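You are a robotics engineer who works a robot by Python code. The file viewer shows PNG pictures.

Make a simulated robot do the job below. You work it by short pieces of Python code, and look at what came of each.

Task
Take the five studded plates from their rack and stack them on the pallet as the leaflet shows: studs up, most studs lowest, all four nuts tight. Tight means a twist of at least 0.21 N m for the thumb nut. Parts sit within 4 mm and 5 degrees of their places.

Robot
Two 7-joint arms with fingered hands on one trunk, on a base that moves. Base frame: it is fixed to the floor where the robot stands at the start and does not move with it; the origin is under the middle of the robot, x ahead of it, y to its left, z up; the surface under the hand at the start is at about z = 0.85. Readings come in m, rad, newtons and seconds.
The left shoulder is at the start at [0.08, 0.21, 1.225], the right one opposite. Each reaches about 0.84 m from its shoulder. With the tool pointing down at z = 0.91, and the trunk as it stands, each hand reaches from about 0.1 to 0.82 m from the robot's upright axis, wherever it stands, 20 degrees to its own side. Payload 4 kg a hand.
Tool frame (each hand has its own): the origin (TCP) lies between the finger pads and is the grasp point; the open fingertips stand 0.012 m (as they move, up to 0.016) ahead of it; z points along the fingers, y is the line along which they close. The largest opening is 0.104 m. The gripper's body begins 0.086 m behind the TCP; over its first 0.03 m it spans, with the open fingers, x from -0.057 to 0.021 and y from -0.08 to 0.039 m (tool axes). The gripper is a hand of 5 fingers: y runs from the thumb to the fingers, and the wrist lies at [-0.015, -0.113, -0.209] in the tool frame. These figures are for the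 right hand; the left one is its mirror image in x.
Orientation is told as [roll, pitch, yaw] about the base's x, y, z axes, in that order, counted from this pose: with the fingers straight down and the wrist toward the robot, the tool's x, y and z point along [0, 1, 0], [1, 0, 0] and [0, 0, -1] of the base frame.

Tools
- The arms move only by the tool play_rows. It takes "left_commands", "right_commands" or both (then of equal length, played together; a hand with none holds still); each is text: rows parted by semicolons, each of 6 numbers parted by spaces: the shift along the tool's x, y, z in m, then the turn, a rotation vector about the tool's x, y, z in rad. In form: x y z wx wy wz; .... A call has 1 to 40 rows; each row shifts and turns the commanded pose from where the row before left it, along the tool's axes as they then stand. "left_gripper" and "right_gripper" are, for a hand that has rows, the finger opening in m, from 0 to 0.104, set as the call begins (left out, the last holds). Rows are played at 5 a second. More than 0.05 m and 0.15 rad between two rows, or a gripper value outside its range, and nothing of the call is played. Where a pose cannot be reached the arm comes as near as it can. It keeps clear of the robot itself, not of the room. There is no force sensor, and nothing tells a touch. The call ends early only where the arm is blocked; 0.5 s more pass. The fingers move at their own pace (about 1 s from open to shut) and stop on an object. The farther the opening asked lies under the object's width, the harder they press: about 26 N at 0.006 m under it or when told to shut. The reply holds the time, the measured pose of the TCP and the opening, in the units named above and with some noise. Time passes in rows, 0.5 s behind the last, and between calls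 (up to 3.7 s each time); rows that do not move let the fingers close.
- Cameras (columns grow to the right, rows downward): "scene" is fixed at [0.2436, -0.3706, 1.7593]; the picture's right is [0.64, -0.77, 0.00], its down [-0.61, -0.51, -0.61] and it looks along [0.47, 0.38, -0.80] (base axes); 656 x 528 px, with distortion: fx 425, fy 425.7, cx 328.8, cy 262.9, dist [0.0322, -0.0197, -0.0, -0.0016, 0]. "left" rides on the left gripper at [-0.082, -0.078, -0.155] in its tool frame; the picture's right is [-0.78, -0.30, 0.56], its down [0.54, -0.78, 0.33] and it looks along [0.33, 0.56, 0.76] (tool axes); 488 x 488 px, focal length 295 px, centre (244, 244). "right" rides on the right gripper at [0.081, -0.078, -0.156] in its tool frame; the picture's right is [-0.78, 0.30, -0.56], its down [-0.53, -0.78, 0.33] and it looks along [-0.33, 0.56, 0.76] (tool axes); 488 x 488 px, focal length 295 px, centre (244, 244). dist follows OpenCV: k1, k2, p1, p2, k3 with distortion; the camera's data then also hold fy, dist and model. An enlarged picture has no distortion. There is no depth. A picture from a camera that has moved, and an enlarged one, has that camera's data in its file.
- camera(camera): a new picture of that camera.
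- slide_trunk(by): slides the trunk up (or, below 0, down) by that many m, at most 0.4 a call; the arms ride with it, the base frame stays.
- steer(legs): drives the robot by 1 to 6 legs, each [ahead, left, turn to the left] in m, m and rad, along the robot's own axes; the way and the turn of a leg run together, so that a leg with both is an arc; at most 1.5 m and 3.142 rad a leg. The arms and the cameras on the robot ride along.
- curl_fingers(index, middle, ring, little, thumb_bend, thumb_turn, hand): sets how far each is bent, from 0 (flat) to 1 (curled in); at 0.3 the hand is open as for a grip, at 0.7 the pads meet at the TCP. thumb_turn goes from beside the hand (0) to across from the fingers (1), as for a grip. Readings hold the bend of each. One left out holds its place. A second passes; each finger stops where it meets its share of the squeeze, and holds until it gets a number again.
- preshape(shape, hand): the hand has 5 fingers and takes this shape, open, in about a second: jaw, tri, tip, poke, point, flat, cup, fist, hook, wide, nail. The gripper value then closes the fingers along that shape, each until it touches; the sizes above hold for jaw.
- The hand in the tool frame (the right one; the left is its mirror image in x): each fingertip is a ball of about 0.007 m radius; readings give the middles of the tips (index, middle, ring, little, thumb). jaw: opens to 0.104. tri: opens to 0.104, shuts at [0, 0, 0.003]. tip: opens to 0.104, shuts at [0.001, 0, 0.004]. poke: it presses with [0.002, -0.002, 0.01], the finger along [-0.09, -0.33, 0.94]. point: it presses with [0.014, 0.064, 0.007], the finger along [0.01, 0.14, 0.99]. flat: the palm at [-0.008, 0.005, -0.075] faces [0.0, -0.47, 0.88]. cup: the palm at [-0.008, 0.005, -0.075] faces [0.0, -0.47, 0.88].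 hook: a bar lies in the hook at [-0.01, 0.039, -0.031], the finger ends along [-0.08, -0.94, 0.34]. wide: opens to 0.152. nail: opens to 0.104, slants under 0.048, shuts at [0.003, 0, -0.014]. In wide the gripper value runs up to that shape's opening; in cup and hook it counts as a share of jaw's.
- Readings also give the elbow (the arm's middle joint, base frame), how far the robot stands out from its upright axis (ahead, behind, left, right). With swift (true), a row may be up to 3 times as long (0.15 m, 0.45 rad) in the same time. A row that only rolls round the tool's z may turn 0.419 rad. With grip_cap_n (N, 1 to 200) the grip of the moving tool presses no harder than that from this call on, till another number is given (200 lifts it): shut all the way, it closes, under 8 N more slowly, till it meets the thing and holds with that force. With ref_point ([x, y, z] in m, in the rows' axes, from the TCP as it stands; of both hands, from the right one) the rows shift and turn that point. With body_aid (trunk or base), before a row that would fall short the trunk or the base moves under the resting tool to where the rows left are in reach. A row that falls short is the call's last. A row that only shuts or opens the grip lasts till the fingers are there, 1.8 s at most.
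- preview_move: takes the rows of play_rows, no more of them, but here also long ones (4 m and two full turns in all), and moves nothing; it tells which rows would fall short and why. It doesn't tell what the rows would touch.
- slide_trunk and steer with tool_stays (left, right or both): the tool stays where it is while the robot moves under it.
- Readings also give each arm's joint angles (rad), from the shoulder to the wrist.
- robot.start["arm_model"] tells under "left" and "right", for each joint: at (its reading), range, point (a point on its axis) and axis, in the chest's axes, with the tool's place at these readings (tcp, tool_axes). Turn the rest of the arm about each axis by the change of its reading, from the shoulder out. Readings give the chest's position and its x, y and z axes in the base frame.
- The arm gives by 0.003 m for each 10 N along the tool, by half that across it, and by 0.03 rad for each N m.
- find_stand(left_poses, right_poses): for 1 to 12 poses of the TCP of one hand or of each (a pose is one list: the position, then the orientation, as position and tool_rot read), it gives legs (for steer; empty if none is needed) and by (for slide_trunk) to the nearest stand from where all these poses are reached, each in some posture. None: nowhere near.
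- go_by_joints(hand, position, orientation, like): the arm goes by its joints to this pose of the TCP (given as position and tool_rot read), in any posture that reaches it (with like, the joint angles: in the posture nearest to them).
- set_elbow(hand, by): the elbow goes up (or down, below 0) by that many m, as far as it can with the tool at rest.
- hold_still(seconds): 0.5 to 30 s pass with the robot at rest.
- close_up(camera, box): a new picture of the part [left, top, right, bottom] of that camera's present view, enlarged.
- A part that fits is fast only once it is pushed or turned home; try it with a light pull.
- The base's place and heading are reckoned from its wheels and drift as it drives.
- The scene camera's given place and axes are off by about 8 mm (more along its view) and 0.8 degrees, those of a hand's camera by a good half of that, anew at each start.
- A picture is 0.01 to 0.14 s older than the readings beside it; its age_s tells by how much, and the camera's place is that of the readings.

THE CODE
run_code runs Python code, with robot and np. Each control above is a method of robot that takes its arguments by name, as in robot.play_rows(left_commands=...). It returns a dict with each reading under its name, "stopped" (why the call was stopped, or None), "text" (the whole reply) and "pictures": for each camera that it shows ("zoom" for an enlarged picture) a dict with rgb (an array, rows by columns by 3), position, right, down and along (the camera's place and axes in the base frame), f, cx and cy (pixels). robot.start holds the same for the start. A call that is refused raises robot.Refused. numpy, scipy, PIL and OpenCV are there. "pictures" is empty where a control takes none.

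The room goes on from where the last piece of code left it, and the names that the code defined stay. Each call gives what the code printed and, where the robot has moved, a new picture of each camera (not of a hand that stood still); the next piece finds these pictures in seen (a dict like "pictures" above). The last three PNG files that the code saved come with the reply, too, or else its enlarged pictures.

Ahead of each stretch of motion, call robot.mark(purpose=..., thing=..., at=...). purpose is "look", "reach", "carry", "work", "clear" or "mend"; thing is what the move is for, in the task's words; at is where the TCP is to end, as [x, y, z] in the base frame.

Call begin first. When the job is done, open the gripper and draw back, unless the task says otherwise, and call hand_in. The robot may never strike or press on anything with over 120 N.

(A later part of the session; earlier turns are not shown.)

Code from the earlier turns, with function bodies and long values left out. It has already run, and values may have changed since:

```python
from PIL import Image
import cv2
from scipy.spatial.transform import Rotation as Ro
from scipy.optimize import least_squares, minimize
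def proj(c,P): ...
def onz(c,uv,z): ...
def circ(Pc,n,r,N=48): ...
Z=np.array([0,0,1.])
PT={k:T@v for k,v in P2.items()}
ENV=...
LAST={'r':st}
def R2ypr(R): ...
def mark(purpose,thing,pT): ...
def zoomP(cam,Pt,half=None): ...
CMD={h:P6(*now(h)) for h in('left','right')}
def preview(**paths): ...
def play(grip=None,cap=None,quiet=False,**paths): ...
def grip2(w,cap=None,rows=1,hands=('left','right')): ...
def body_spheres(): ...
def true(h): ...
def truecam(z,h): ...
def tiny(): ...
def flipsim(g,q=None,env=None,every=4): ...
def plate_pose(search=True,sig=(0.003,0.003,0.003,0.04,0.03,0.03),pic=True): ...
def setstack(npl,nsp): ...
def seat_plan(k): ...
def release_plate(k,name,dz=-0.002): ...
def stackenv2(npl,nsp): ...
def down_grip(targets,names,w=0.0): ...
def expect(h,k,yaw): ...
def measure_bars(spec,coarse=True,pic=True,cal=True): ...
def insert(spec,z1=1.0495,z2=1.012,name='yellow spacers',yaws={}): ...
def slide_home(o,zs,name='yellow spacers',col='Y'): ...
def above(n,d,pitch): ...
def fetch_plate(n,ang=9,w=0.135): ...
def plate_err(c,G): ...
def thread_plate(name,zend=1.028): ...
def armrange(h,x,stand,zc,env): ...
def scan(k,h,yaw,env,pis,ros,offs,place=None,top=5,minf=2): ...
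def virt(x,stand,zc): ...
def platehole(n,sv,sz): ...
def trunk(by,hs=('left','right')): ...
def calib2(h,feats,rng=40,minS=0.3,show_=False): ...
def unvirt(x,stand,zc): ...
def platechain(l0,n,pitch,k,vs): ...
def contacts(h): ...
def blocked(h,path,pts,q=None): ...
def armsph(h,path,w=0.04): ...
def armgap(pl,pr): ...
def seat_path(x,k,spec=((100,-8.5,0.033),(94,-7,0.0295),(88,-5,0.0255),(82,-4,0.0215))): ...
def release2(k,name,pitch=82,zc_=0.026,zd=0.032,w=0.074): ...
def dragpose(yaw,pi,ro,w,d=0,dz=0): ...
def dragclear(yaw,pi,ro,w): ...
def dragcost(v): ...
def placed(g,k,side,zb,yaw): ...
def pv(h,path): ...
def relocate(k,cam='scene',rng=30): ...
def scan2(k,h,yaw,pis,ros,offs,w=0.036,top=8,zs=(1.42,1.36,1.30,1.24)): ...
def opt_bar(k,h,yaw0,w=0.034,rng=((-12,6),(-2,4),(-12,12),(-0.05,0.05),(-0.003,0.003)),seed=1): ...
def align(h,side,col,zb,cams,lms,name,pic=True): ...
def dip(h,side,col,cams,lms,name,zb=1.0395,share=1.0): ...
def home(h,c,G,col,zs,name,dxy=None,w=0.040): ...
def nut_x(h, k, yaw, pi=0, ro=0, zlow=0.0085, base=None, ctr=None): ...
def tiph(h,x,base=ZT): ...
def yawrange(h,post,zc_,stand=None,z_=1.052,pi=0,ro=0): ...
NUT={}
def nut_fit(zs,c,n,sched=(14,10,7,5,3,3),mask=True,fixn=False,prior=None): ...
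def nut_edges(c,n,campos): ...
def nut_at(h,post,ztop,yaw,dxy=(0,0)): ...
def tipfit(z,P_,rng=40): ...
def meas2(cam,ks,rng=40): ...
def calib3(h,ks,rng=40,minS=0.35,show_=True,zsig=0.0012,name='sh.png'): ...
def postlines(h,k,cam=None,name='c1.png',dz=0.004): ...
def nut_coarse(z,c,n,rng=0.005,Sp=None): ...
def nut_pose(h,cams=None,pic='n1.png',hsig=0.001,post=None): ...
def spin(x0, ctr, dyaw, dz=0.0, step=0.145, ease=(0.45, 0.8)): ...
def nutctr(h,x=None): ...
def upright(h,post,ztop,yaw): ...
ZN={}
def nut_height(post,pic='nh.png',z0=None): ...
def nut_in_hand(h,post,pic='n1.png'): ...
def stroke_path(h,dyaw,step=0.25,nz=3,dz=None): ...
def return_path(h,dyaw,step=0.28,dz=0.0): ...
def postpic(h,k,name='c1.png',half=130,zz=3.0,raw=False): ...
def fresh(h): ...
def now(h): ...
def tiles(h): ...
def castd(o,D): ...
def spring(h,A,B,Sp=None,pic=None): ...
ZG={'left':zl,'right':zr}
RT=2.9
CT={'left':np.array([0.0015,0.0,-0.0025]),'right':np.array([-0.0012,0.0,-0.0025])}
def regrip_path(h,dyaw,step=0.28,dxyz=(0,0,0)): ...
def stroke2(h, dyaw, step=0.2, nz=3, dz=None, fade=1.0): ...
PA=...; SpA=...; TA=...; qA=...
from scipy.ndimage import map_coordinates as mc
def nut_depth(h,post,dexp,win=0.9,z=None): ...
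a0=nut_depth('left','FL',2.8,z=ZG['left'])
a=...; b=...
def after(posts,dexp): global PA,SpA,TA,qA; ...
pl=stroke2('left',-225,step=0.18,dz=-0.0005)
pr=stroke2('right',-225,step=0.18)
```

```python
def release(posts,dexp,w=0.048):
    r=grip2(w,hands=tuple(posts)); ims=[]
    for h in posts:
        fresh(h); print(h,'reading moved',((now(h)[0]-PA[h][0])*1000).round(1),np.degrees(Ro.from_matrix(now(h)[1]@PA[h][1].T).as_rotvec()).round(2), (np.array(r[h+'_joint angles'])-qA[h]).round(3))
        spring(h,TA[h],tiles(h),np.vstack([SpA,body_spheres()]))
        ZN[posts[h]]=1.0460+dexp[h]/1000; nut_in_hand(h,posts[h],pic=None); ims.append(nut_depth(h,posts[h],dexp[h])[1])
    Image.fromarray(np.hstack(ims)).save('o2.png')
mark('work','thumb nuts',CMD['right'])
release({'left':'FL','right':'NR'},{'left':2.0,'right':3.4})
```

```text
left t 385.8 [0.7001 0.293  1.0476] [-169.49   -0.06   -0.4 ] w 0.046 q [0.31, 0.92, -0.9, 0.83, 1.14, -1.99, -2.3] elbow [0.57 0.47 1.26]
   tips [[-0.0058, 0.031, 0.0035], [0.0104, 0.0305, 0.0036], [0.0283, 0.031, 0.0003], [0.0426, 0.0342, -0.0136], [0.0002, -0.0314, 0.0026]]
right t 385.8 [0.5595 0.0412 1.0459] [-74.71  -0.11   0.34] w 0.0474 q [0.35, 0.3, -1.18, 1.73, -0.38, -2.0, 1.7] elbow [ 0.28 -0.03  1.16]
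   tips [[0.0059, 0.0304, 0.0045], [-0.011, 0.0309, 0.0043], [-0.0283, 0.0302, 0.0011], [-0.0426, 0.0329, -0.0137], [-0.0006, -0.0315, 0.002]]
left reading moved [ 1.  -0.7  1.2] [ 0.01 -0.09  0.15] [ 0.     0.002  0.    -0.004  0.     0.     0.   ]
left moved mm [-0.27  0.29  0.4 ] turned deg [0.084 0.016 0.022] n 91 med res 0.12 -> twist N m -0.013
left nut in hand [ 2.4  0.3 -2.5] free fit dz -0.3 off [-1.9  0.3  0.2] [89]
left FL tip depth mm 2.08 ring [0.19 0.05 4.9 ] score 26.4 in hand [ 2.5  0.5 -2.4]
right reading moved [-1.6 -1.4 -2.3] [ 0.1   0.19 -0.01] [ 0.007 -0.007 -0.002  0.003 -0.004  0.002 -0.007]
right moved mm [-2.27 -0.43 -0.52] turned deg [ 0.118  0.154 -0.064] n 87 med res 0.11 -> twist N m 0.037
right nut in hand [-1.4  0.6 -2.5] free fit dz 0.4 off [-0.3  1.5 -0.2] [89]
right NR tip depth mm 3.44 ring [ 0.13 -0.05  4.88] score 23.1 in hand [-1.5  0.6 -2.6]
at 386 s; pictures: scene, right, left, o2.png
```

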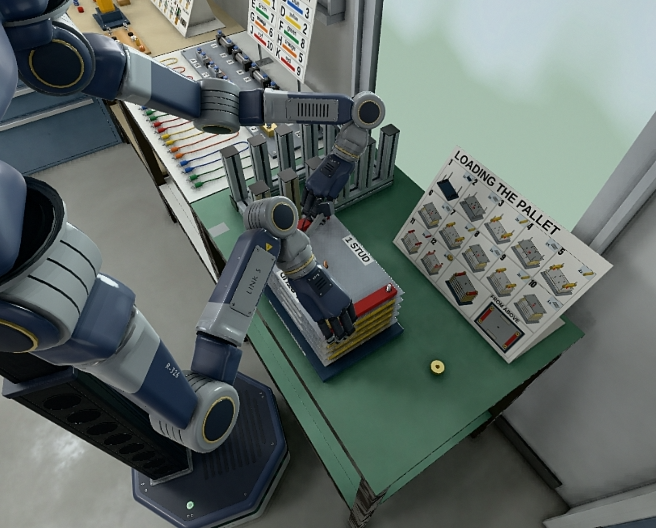

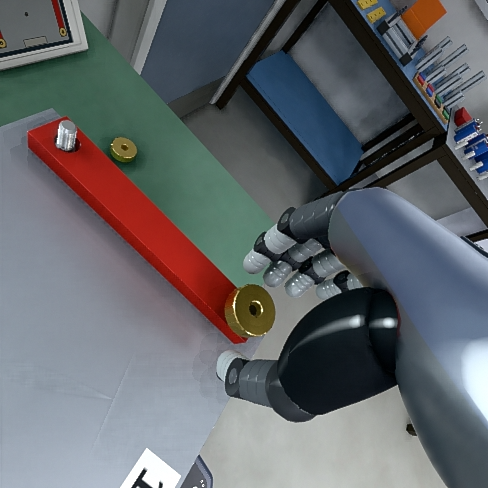

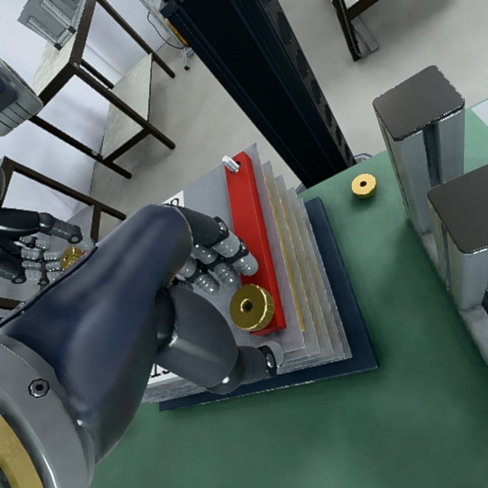

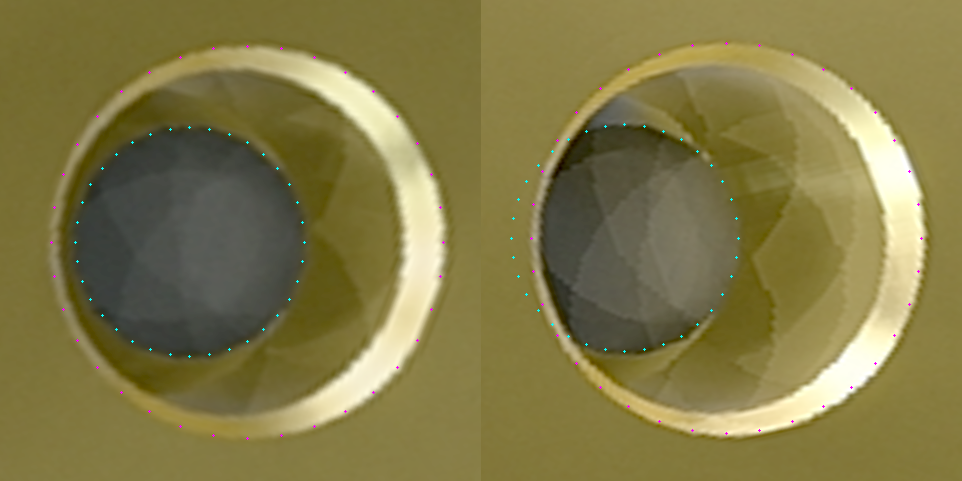

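```python
z=truecam(zoomP('left',np.r_[PT['NR'][:2],1.04],half=41),'left')
ctr=proj(z,np.r_[PT['NR'][:2],1.04]); zz=4; M=np.array([[zz,0,480-zz*ctr[0]],[0,zz,480-zz*ctr[1]]])
im=cv2.warpAffine((255*(z['rgb']/255.)**0.7).astype(np.uint8),M,(960,960),flags=cv2.INTER_CUBIC); Image.fromarray(im).save('o.png')
e=np.r_[PT['NR'][:2],1.04]-z['position']; print(e,np.linalg.norm(e),z['f'])
print(ENV['barR'],ENV['barL'])
```

```text
[-0.2006 -0.3494 -0.1739] 0.43882375383722694 1757.9
(array([0.6303, 0.0415, 1.0264]), array([[1., 0., 0.],
       [0., 1., 0.],
       [0., 0., 1.]]), array([0.084, 0.012, 0.007])) (array([0.6303, 0.2917, 1.0264]), array([[1., 0., 0.],
       [0., 1., 0.],
       [0., 0., 1.]]), array([0.084, 0.012, 0.007]))
at 386 s; pictures: o.png
```

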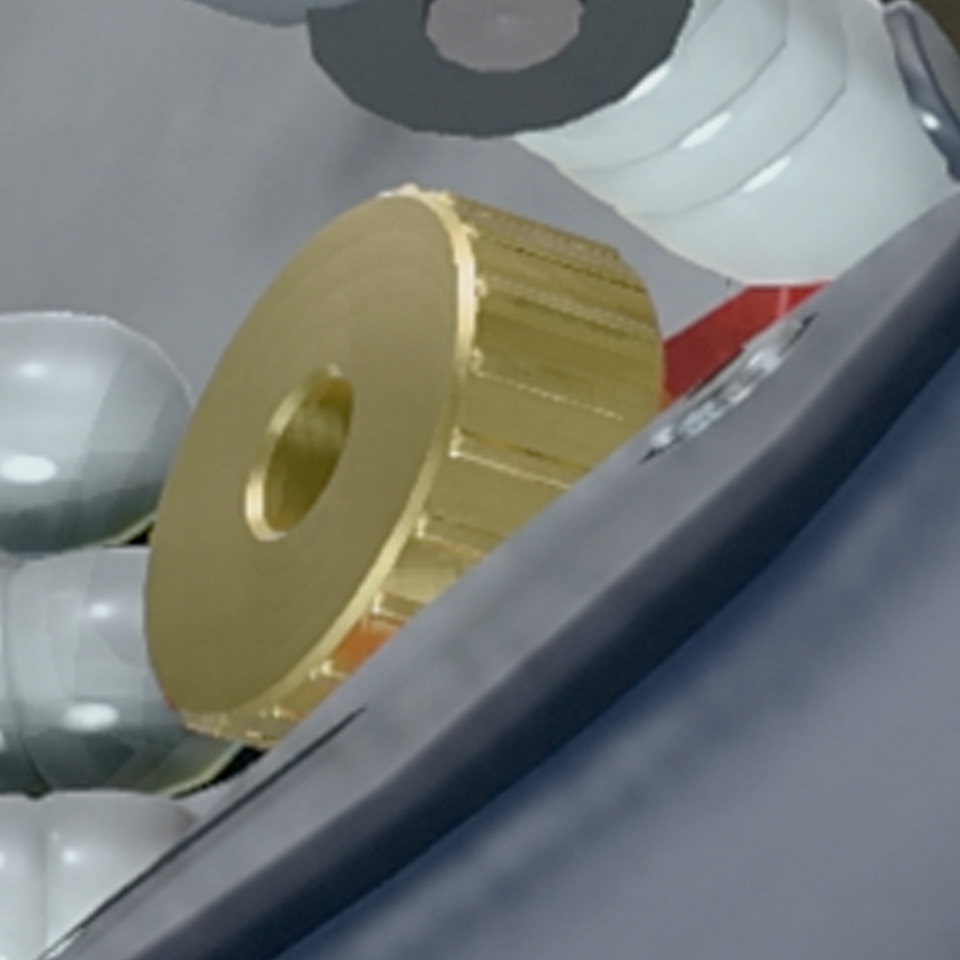

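```python
pl=regrip_path('left',225); pr=regrip_path('right',225)
print(len(pl),len(pr),armgap(pl,pr))
def ready(posts,dexp):
    ims=[]
    for h in posts:
        fresh(h); ZN[posts[h]]=1.0460+dexp[h]/1000; nut_in_hand(h,posts[h],pic=None); ims.append(nut_depth(h,posts[h],dexp[h])[1])
    Image.fromarray(np.hstack(ims)).save('o2.png')
if preview(left=pl,right=pr):
    mark('work','thumb nuts',pr[-1]); r=play(left=pl,right=pr)
    ready({'left':'FL','right':'NR'},{'left':2.0,'right':3.4})
```

```text
16 16 [0.116, 0.131, 0.158, 0.183, 0.204, 0.203, 0.202, 0.202, 0.2, 0.171, 0.148, 0.122, 0.113, 0.123, 0.122, 0.108]
preview: every row is in reach
["left joints allow a turn about the tool's z of: [4.887, -0.175]", "right joints allow a turn about the tool's z of: [4.363, -1.222]"]
left t 390.1 [0.7022 0.2886 1.0465] [54.89 -0.52  0.34] w 0.046 q [0.04, 0.43, -0.65, 1.47, -0.41, -1.93, 1.65] elbow [0.45 0.43 1.17]
   err mm [ 4.1 -2.   0.4] deg [ 0.62 -0.01 -0.11]
right t 390.1 [0.5606 0.0381 1.0483] [150.29   0.4   -0.17] w 0.0474 q [0.46, 0.88, -1.28, 1.2, 1.36, -1.92, -2.15] elbow [ 0.39 -0.13  1.25]
   err mm [ 3.3 -0.2  2.6] deg [-0.05 -0.43  0.29]
left nut in hand [ 2.1 -1.5 -2.5] free fit dz 0.4 off [ 0.7  2.2 -0.2] [91]
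left FL tip depth mm 1.94 ring [0.11 0.03 4.89] score 46.0 in hand [ 2.1 -1.6 -2.6]
right nut in hand [-0.5 -0.1 -1.7] free fit dz -0.2 off [-0.   0.8  0.1] [89]
right NR tip depth mm 3.46 ring [ 0.2  -0.02  4.88] score 18.7 in hand [-0.5 -0.1 -1.7]
at 390 s; pictures: scene, right, left, o2.png
```

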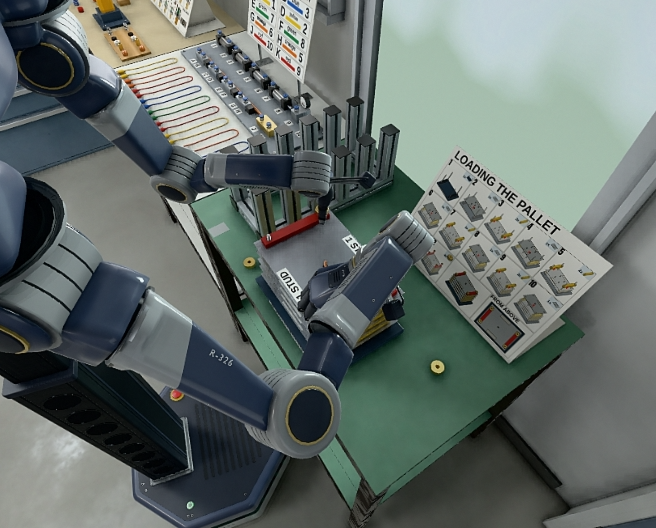

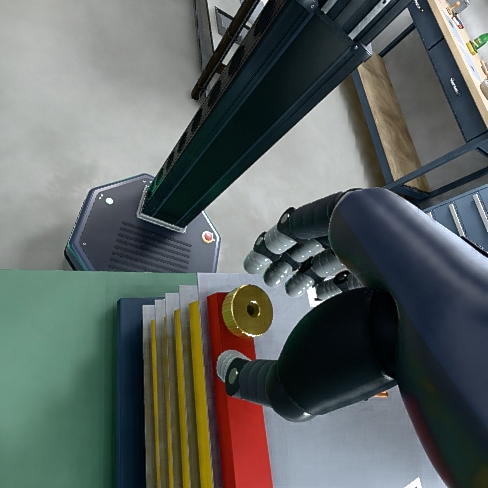

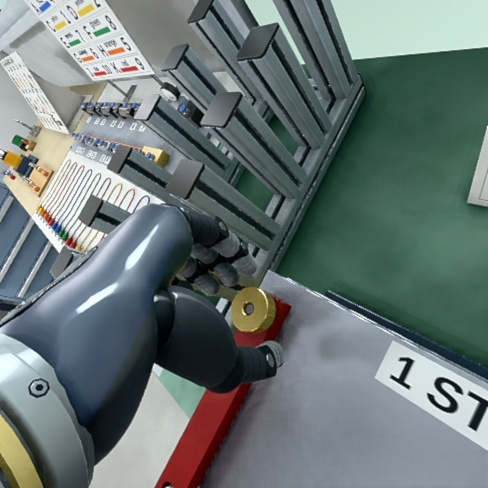

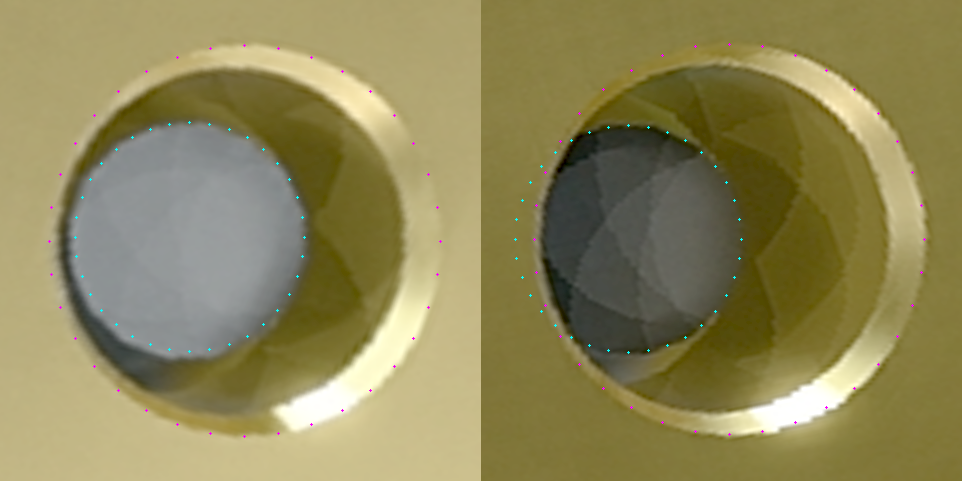

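```python
pl=stroke2('left',-225,step=0.18,dz=-0.0002); pr=stroke2('right',-225,step=0.18,dz=-0.0006)
print(len(pl),len(pr),min(armgap(pl,pr)),pl[0]-CMD['left'],pr[0]-CMD['right'])
if preview(left=pl,right=pr):
    mark('work','thumb nuts',pr[-1]); r=play(left=pl,right=pr,grip={'left':0.0,'right':0.0})
    after({'left':'FL','right':'NR'},{'left':1.5,'right':2.7})
```

```text
27 27 0.083 [-0.0014 -0.0009 -0.      0.      0.      0.    ] [-0.0003 -0.0006 -0.0008  0.      0.      0.    ]
preview: every row is in reach
["left joints allow a turn about the tool's z of: [0.873, -4.014]", "right joints allow a turn about the tool's z of: [0.873, -5.236]"]
left t 396.2 [0.7014 0.2926 1.0464] [-169.78    0.06   -0.52] w 0.0201 q [0.31, 0.93, -0.94, 0.83, 1.17, -1.97, -2.3] elbow [0.57 0.47 1.26]
   err mm [ 4.8 -0.4  0.5] deg [0.52 0.03 0.22]
right t 396.2 [0.5622 0.0411 1.047 ] [-74.65  -0.52   0.63] w 0.0164 q [1.44, -0.9, -1.35, 1.74, -1.43, -1.12, 1.07] elbow [0.24 0.27 1.26]
   err mm [3.  1.4 2.4] deg [-0.33 -0.74  0.35]
left [[-0.0074, 0.0191, 0.0037], [0.0111, 0.0189, 0.0033], [0.0274, 0.0149, 0.0], [0.042, 0.0161, -0.0118], [0.0014, -0.0169, 0.0027]] [ 6.2  0.6 -0.1] [-169.68    0.14   -0.37]
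right [[0.0061, 0.0169, 0.0038], [-0.0111, 0.0169, 0.0048], [-0.0279, 0.0109, -0.0004], [-0.0416, 0.0128, -0.0131], [0.0002, -0.0176, 0.0022]] [2.5 1.4 2.3] [-74.64  -0.38   0.58]
left FL tip depth mm 1.26 ring [0.05 0.08 4.9 ] score 24.3 in hand [ 1.6  1.5 -1.8]
right NR tip depth mm 2.68 ring [0.21 0.1  4.93] score 24.1 in hand [-2.2  0.3 -1.6]
at 396 s; pictures: scene, right, left, o.png, o2.png
```

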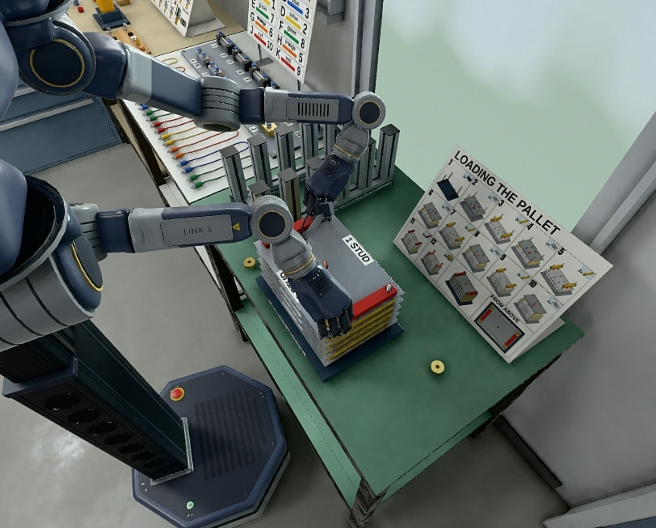

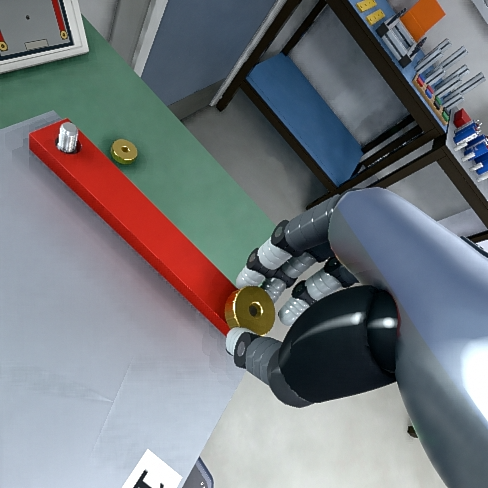

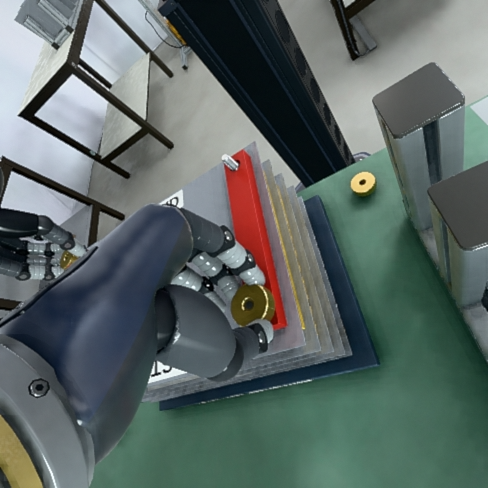

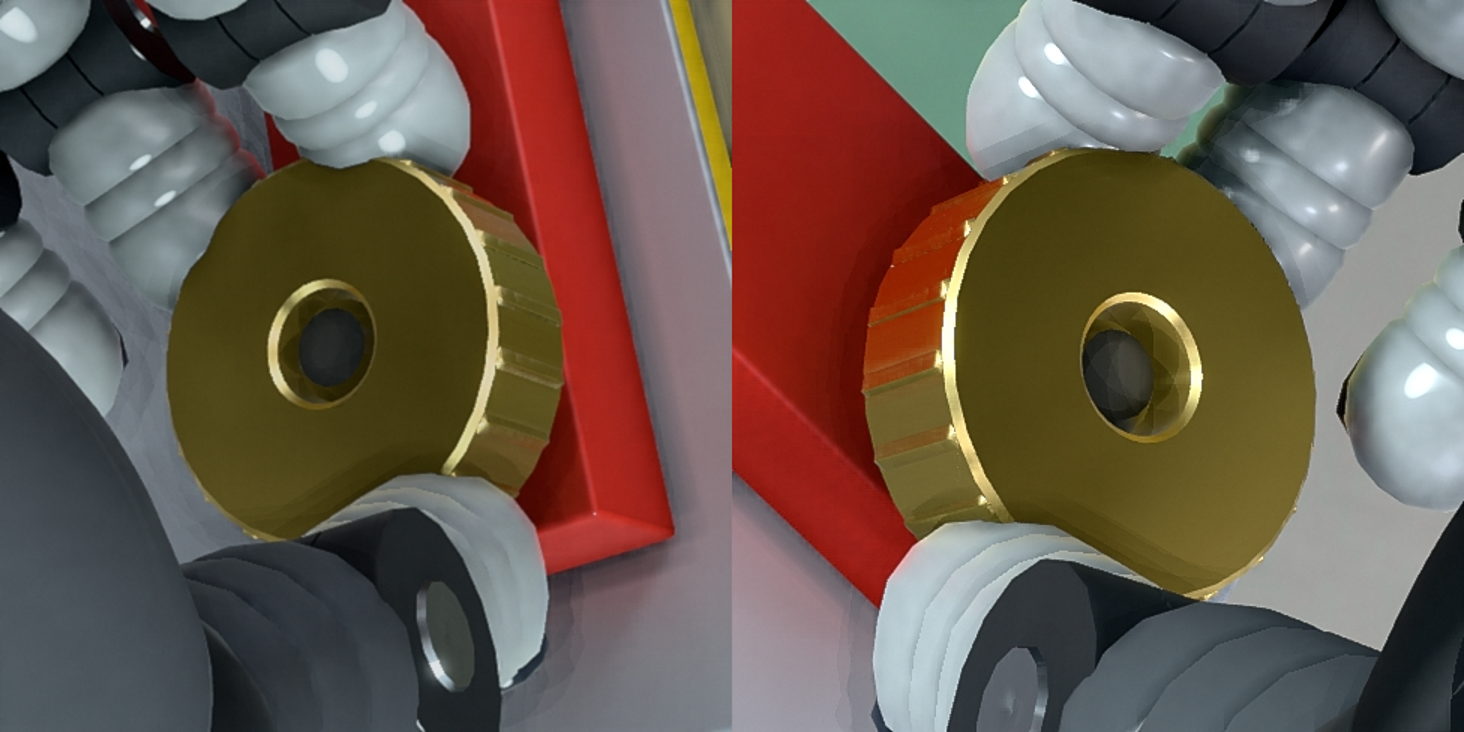

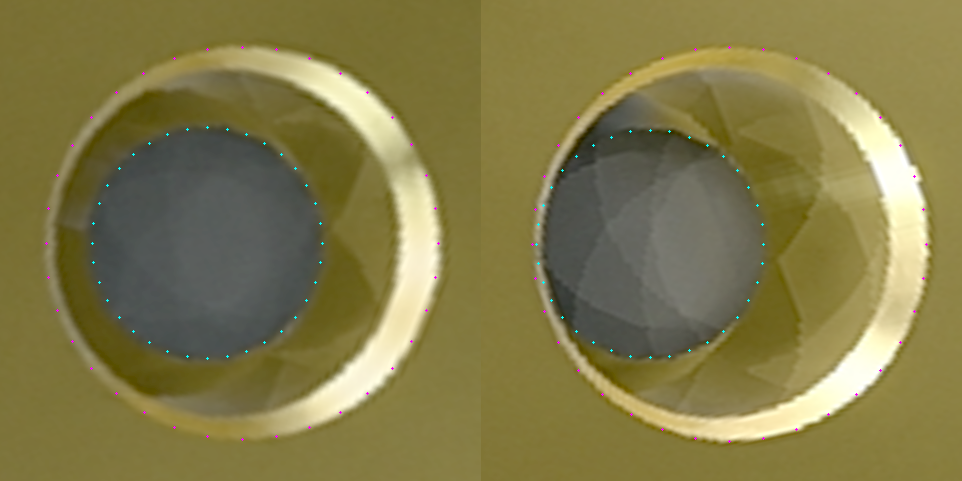

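```python
def crop(z,Pt,zz,n=700,g=0.7):
    ctr=proj(z,np.array(Pt)); M=np.array([[zz,0,n/2-zz*ctr[0]],[0,zz,n/2-zz*ctr[1]]])
    return cv2.warpAffine((255*(z['rgb']/255.)**g).astype(np.uint8),M,(n,n),flags=cv2.INTER_CUBIC),M
def dots(im,z,M,P,col=(0,255,255)):
    for q in proj(z,P)@M[:,:2].T+M[:,2]: cv2.circle(im,(int(round(q[0])),int(round(q[1]))),1,col,-1)
ims=[]; ZZ={}
for cam,k in(('right','FR'),('left','NL'),('scene','FR'),('scene','NL')):
    z=zoomP(cam,PT[k]-[0,0,0.01]); z=z if cam=='scene' else truecam(z,cam); im,M=crop(z,PT[k]-[0,0,0.01],3 if cam!='scene' else 6,600); ZZ[cam,k]=(z,M)
    dots(im,z,M,circ(PT[k],Z,0.0029,24)); dots(im,z,M,circ(np.r_[PT[k][:2],1.0334],Z,0.007,36)); ims.append(im)
Image.fromarray(np.vstack([np.hstack(ims[:2]),np.hstack(ims[2:])])).save('o.png')
z=zoomP('right',PT['N4']); a=crop(z,PT['N4']-[0,0,0.006],4,600)[0]; z=zoomP('left',PT['N1']); b=crop(z,PT['N1']-[0,0,0.006],4,600)[0]
Image.fromarray(np.hstack([a,b])).save('o2.png')
```

```text
at 396 s; pictures: o.png, o2.png
```

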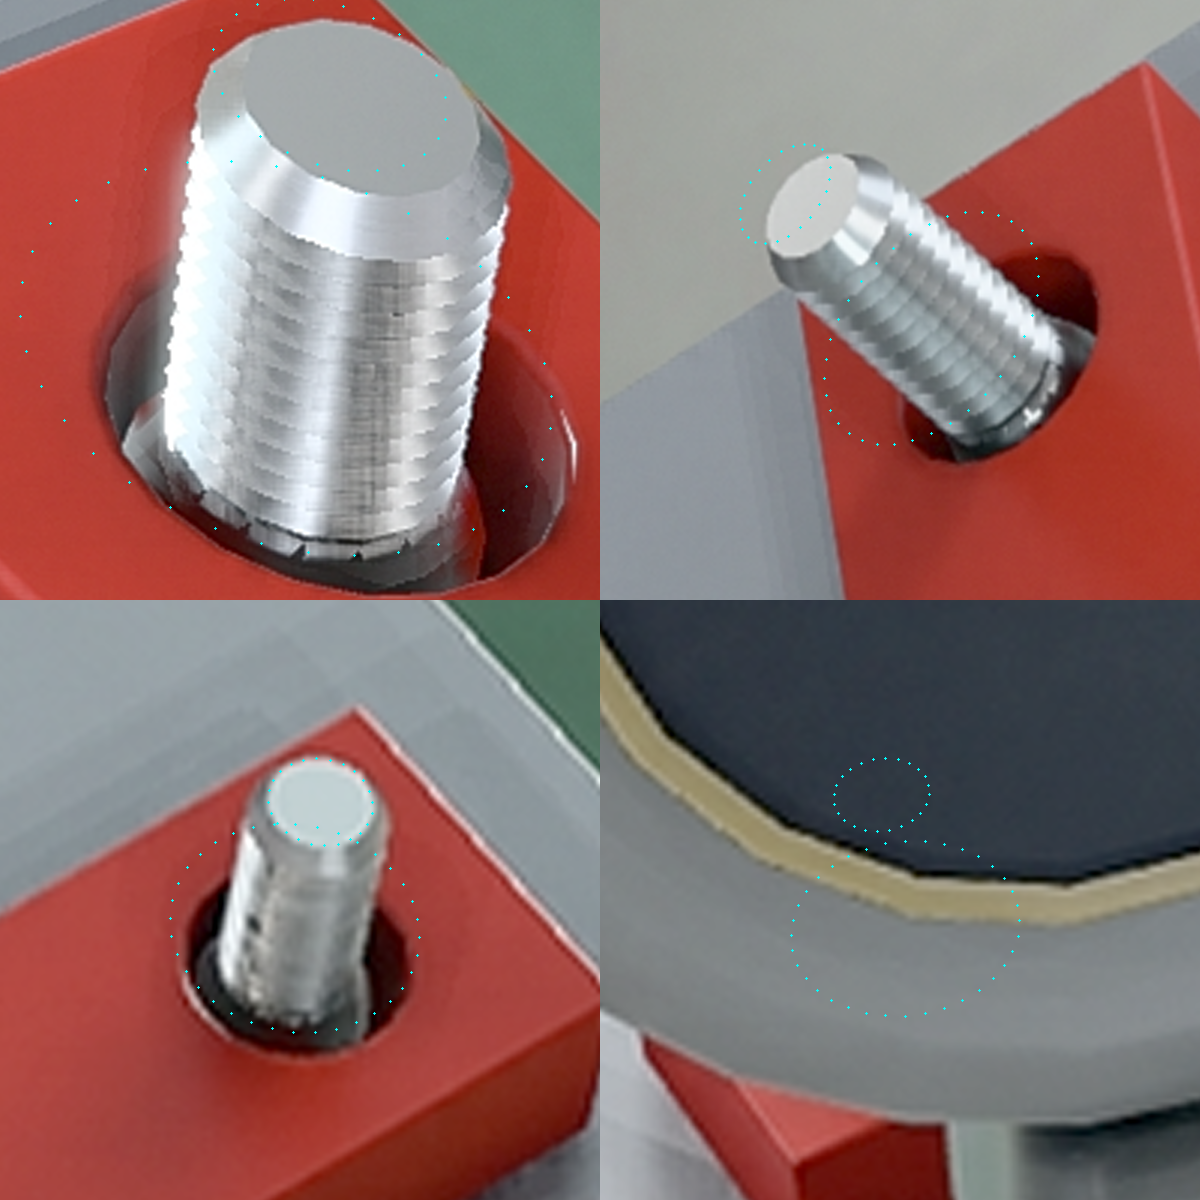

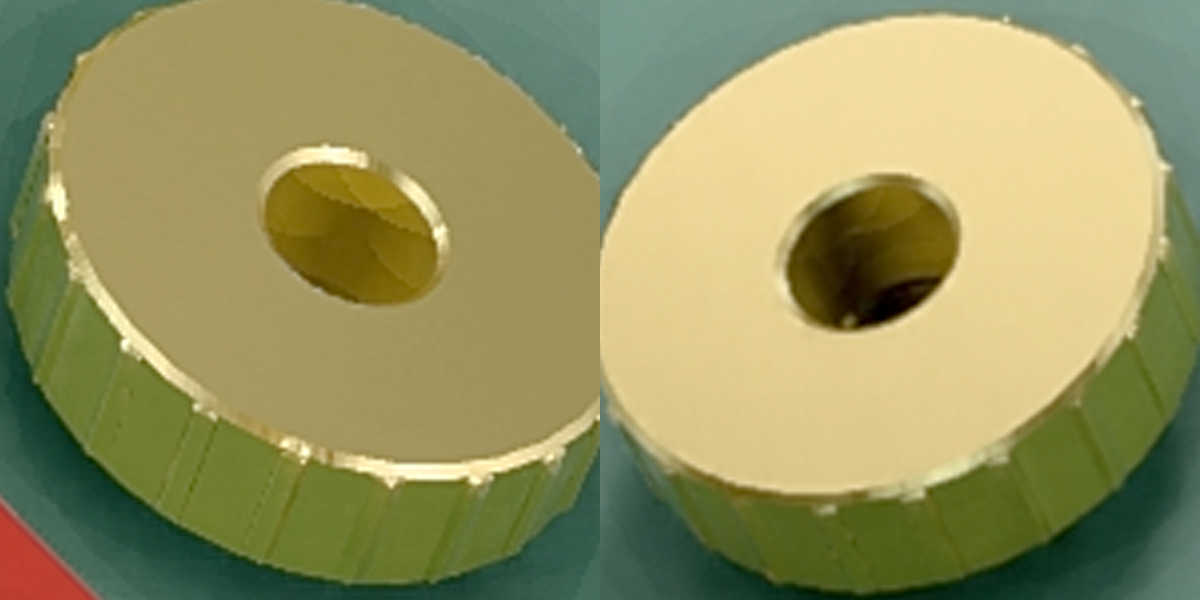

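```python
pR=np.array([(105,385),(120,320),(160,290),(125,470),(180,525),(250,570),(330,592),(420,594),(500,578),(550,540),(577,470),(560,400),(510,345)],float)-[32,22]
pS=np.array([(182,955),(195,905),(228,877),(378,895),(405,935),(413,975),(400,1020),(360,1052),(305,1060),(240,1042),(200,1005)],float)-[0,600]
def res(x):
    out=[]
    for (z,M),P in((ZZ['right','FR'],pR),(ZZ['scene','FR'],pS)):
        for q in P:
            w=np.ravel(onz(z,(q-M[:,2])/M[0,0],x[2])); out.append(np.linalg.norm(w[:2]-x[:2])-x[3])
    return np.array(out)*1000
s=least_squares(res,np.r_[PT['FR'][:2],1.031,0.0065],x_scale=0.001); print(s.x, (s.x[:2]-PT['FR'][:2])*1000, s.fun.round(2))
for k in(('right','FR'),('scene','FR')): e=PT['FR']-ZZ[k][0]['position']; print(e/np.linalg.norm(e))
tiny()
```

```text
[0.7003 0.0407 1.0308 0.0065] [-0.0811 -0.8224] [-0.24 -0.23 -0.46  0.09  0.03  0.09 -0.07 -0.23 -0.07 -0.06 -0.01  0.   -0.26  0.03  0.26  0.29  0.29  0.08  0.07  0.23  0.24  0.04 -0.02 -0.08]
[ 0.4312 -0.4696 -0.7704]
[ 0.4165  0.3805 -0.8257]
at 396 s; pictures: none.png
```

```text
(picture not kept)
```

```python
for k in('barL','barR'): ENV[k]=(ENV[k][0]-[0,0,0.002],ENV[k][1],ENV[k][2])
def back(posts,dy,dexp,step=0.3):
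    P={}
    for h in posts:
        NUT[h]=(CT[h]+[0,0,0.0003],np.array([0,0,-1.])); P[h]=[CMD[h].copy()]+regrip_path(h,dy[h],step=step)
    if len(P)==2: print('gap',min(armgap(P['left'],P['right'])))
    if not preview(**P): return False
    h=list(posts)[-1]; mark('work','thumb nuts',P[h][-1]); r=play(**P,grip={h:0.048 for h in P},quiet=True)
    ready(posts,dexp); return not r['stopped']
def turn(posts,dy,dexp,step=0.22,dz=None):
    P={h:stroke2(h,-dy[h],step=step*dy[h]/max(dy.values()),dz=None if dz is None else dz[h]) for h in posts}
    if len(P)==2: print('gap',min(armgap(P['left'],P['right'])))
    if not preview(**P): return False
    h=list(posts)[-1]; mark('work','thumb nuts',P[h][-1]); r=play(**P,grip={h:0.0 for h in P})
    after(posts,dexp); return not r['stopped']
PS={'left':'FL','right':'NR'}; DY={'left':225,'right':225}
ok=back(PS,DY,{'left':1.3,'right':2.7})
ok=ok and all(np.linalg.norm(NUT[h][0]-CT[h])<0.004 for h in PS)
if ok: turn(PS,DY,{'left':0.8,'right':2.0},step=0.2)
```

```text
gap 0.108
preview: every row is in reach
["left joints allow a turn about the tool's z of: [4.887, -0.175]", "right joints allow a turn about the tool's z of: [4.363, -1.222]"]
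left nut in hand [ 2.1 -1.7 -1.8] free fit dz 0.4 off [ 0.8  1.9 -0.2] [92]
left FL tip depth mm 1.14 ring [0.11 0.03 4.89] score 60.0 in hand [ 2.  -1.7 -1.9]
right nut in hand [-2.7  0.4 -1.6] free fit dz 1.4 off [-0.6 -0.2 -0.7] [91]
right NR tip depth mm 2.7 ring [ 0.18 -0.02  4.9 ] score 17.0 in hand [-2.4  0.2 -2. ]
gap 0.106
preview: every row is in reach
["left joints allow a turn about the tool's z of: [0.873, -4.014]", "right joints allow a turn about the tool's z of: [0.873, -5.236]"]
left t 407.0 [0.7011 0.2918 1.0446] [-169.95   -0.34   -0.52] w 0.0173 q [0.31, 0.93, -0.93, 0.81, 1.17, -1.98, -2.31] elbow [0.57 0.47 1.26]
   err mm [ 4.5 -1.1  0.3] deg [0.45 0.43 0.05]
right t 407.0 [0.5599 0.041  1.0456] [-75.17  -0.23   0.4 ] w 0.0179 q [1.55, -0.3, -1.98, 1.72, -0.93, -1.69, 1.31] elbow [0.23 0.12 1.16]
   err mm [0.7 1.4 2.8] deg [-0.12 -0.45 -0.17]
left [[-0.0081, 0.0162, 0.0053], [0.0122, 0.0178, 0.0042], [0.0276, 0.0096, -0.0004], [0.0437, 0.0116, -0.0124], [0.0013, -0.0183, 0.002]] [5.1 0.7 0.1] [-169.85   -0.27   -0.46]
right [[0.0049, 0.0185, 0.0038], [-0.0106, 0.0178, 0.0045], [-0.0274, 0.0108, 0.0004], [-0.043, 0.0127, -0.0116], [-0.0009, -0.0178, 0.0017]] [3.7 1.5 2.7] [-75.02  -0.12   0.54]
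left FL tip depth mm 0.48 ring [0.09 0.1  4.93] score 22.0 in hand [ 2.3  0.7 -1.4]
right NR tip depth mm 1.96 ring [ 0.16 -0.2   4.91] score 26.0 in hand [-2.3  0.9 -1.7]
at 407 s; pictures: scene, o.png, o2.png
```

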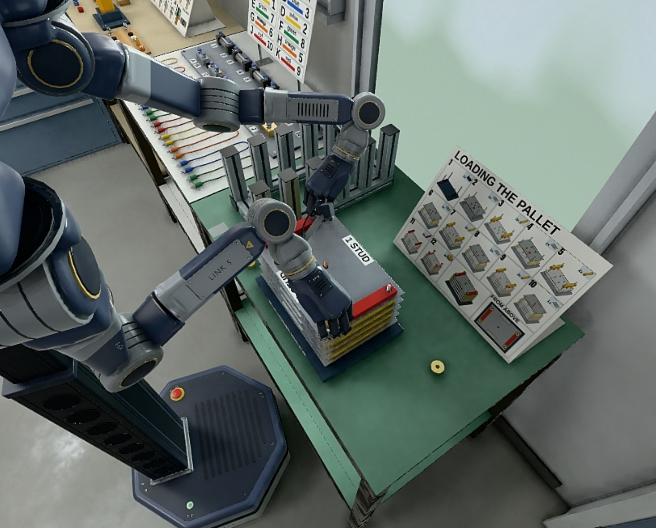

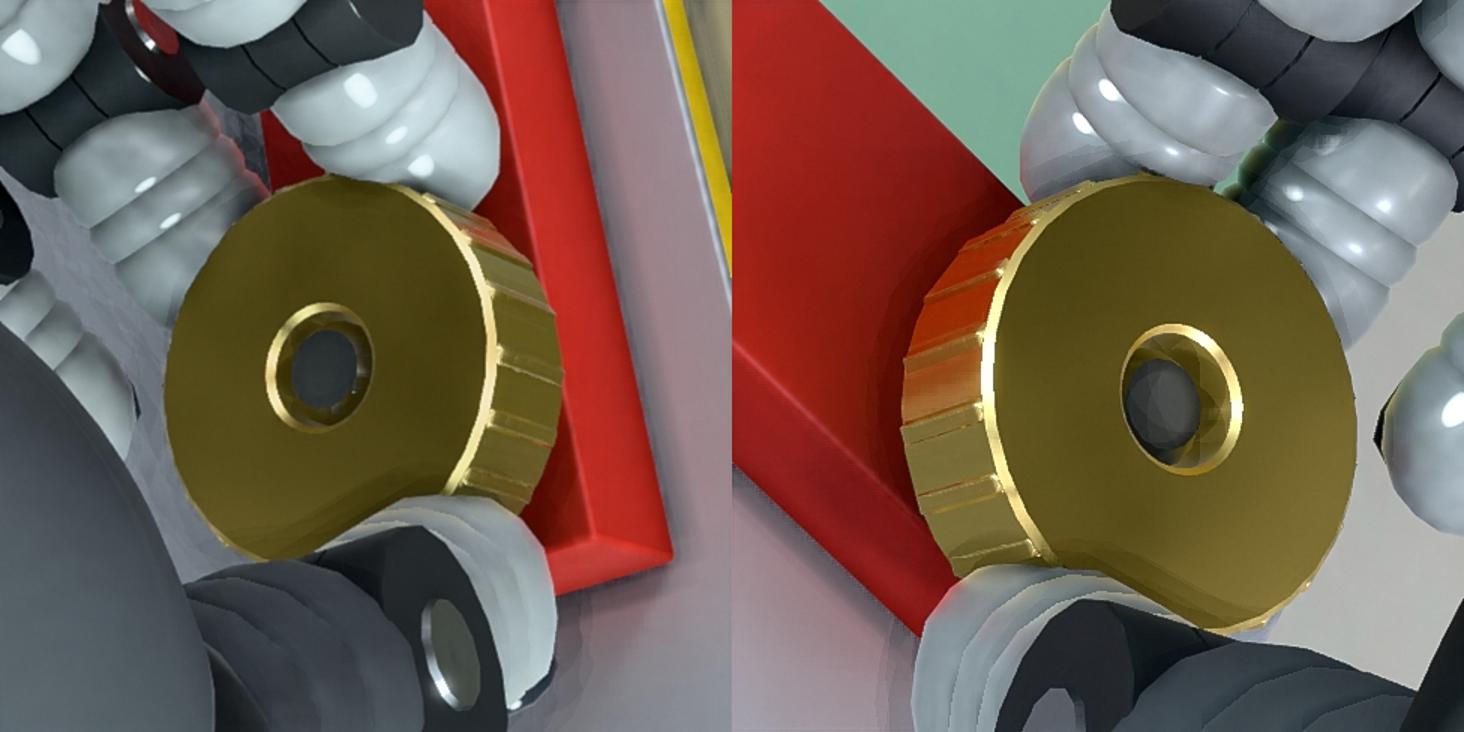

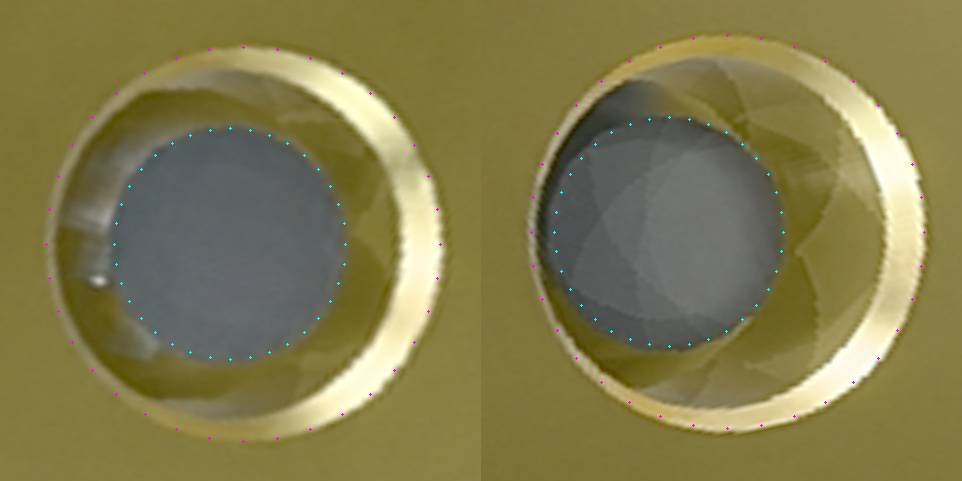

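```python
ok=back(PS,DY,{'left':0.5,'right':2.0})
ok=ok and all(np.linalg.norm(NUT[h][0]-CT[h])<0.004 for h in PS)
if ok: turn(PS,DY,{'left':0.1,'right':1.2},step=0.19,dz={'left':-0.0002,'right':-0.0007})
```

```text
gap 0.108
preview: every row is in reach
["left joints allow a turn about the tool's z of: [4.887, -0.175]", "right joints allow a turn about the tool's z of: [4.363, -1.222]"]
left nut in hand [ 1.5 -2.2 -2.2] free fit dz -0.3 off [1.1 2.9 0.2] [91]
left FL tip depth mm 0.56 ring [ 0.11 -0.02  4.88] score 60.0 in hand [ 1.6 -2.1 -2.1]
right nut in hand [-1.8  0.1 -2.6] free fit dz 0.7 off [ 0.2  1.5 -0.4] [92]
right NR tip depth mm 1.98 ring [0.18 0.03 4.89] score 17.1 in hand [-1.7 -0.  -2.8]
gap 0.106
preview: every row is in reach
["left joints allow a turn about the tool's z of: [0.873, -4.014]", "right joints allow a turn about the tool's z of: [0.873, -2.094]"]
left t 417.3 [0.6949 0.2838 1.0489] [-170.4    -0.4     0.69] w 0.0054 q [0.31, 0.94, -0.97, 0.81, 1.22, -1.96, -2.31] elbow [0.57 0.47 1.26]
   err mm [-1.7 -9.2  5.3] deg [-0.75  0.28 -0.4 ]
right t 417.3 [0.5572 0.0392 1.045 ] [-75.23  -0.06   0.52] w 0.0152 q [1.48, -0.36, -1.86, 1.72, -0.99, -1.63, 1.27] elbow [0.23 0.14 1.17]
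   err mm [-1.9 -0.4  3.1] deg [ 0.08 -0.51 -0.23]
left [[-0.0008, 0.0126, 0.0039], [0.011, 0.0099, 0.0038], [0.0274, 0.0041, 0.0], [0.0432, 0.006, -0.0123], [0.0098, 0.0044, -0.0057]] [-1.  -7.7  1.6] [-170.17   -0.33    0.6 ]
right [[0.0072, 0.0169, 0.0036], [-0.0109, 0.0134, 0.0043], [-0.0284, 0.01, -0.0003], [-0.0416, 0.0112, -0.0114], [-0.0005, -0.0199, 0.0026]] [ 0.5 -1.3  4.4] [-75.03   0.07   0.53]
left FL tip depth mm 0.5 ring [0.   0.   4.93] score 1.4 in hand [-2.1 -3.  -1.9]
right NR tip depth mm 1.28 ring [ 0.18 -0.12  4.93] score 27.8 in hand [ 1.6 -0.9 -2.2]
at 417 s; pictures: scene, right, left, o.png, o2.png
```

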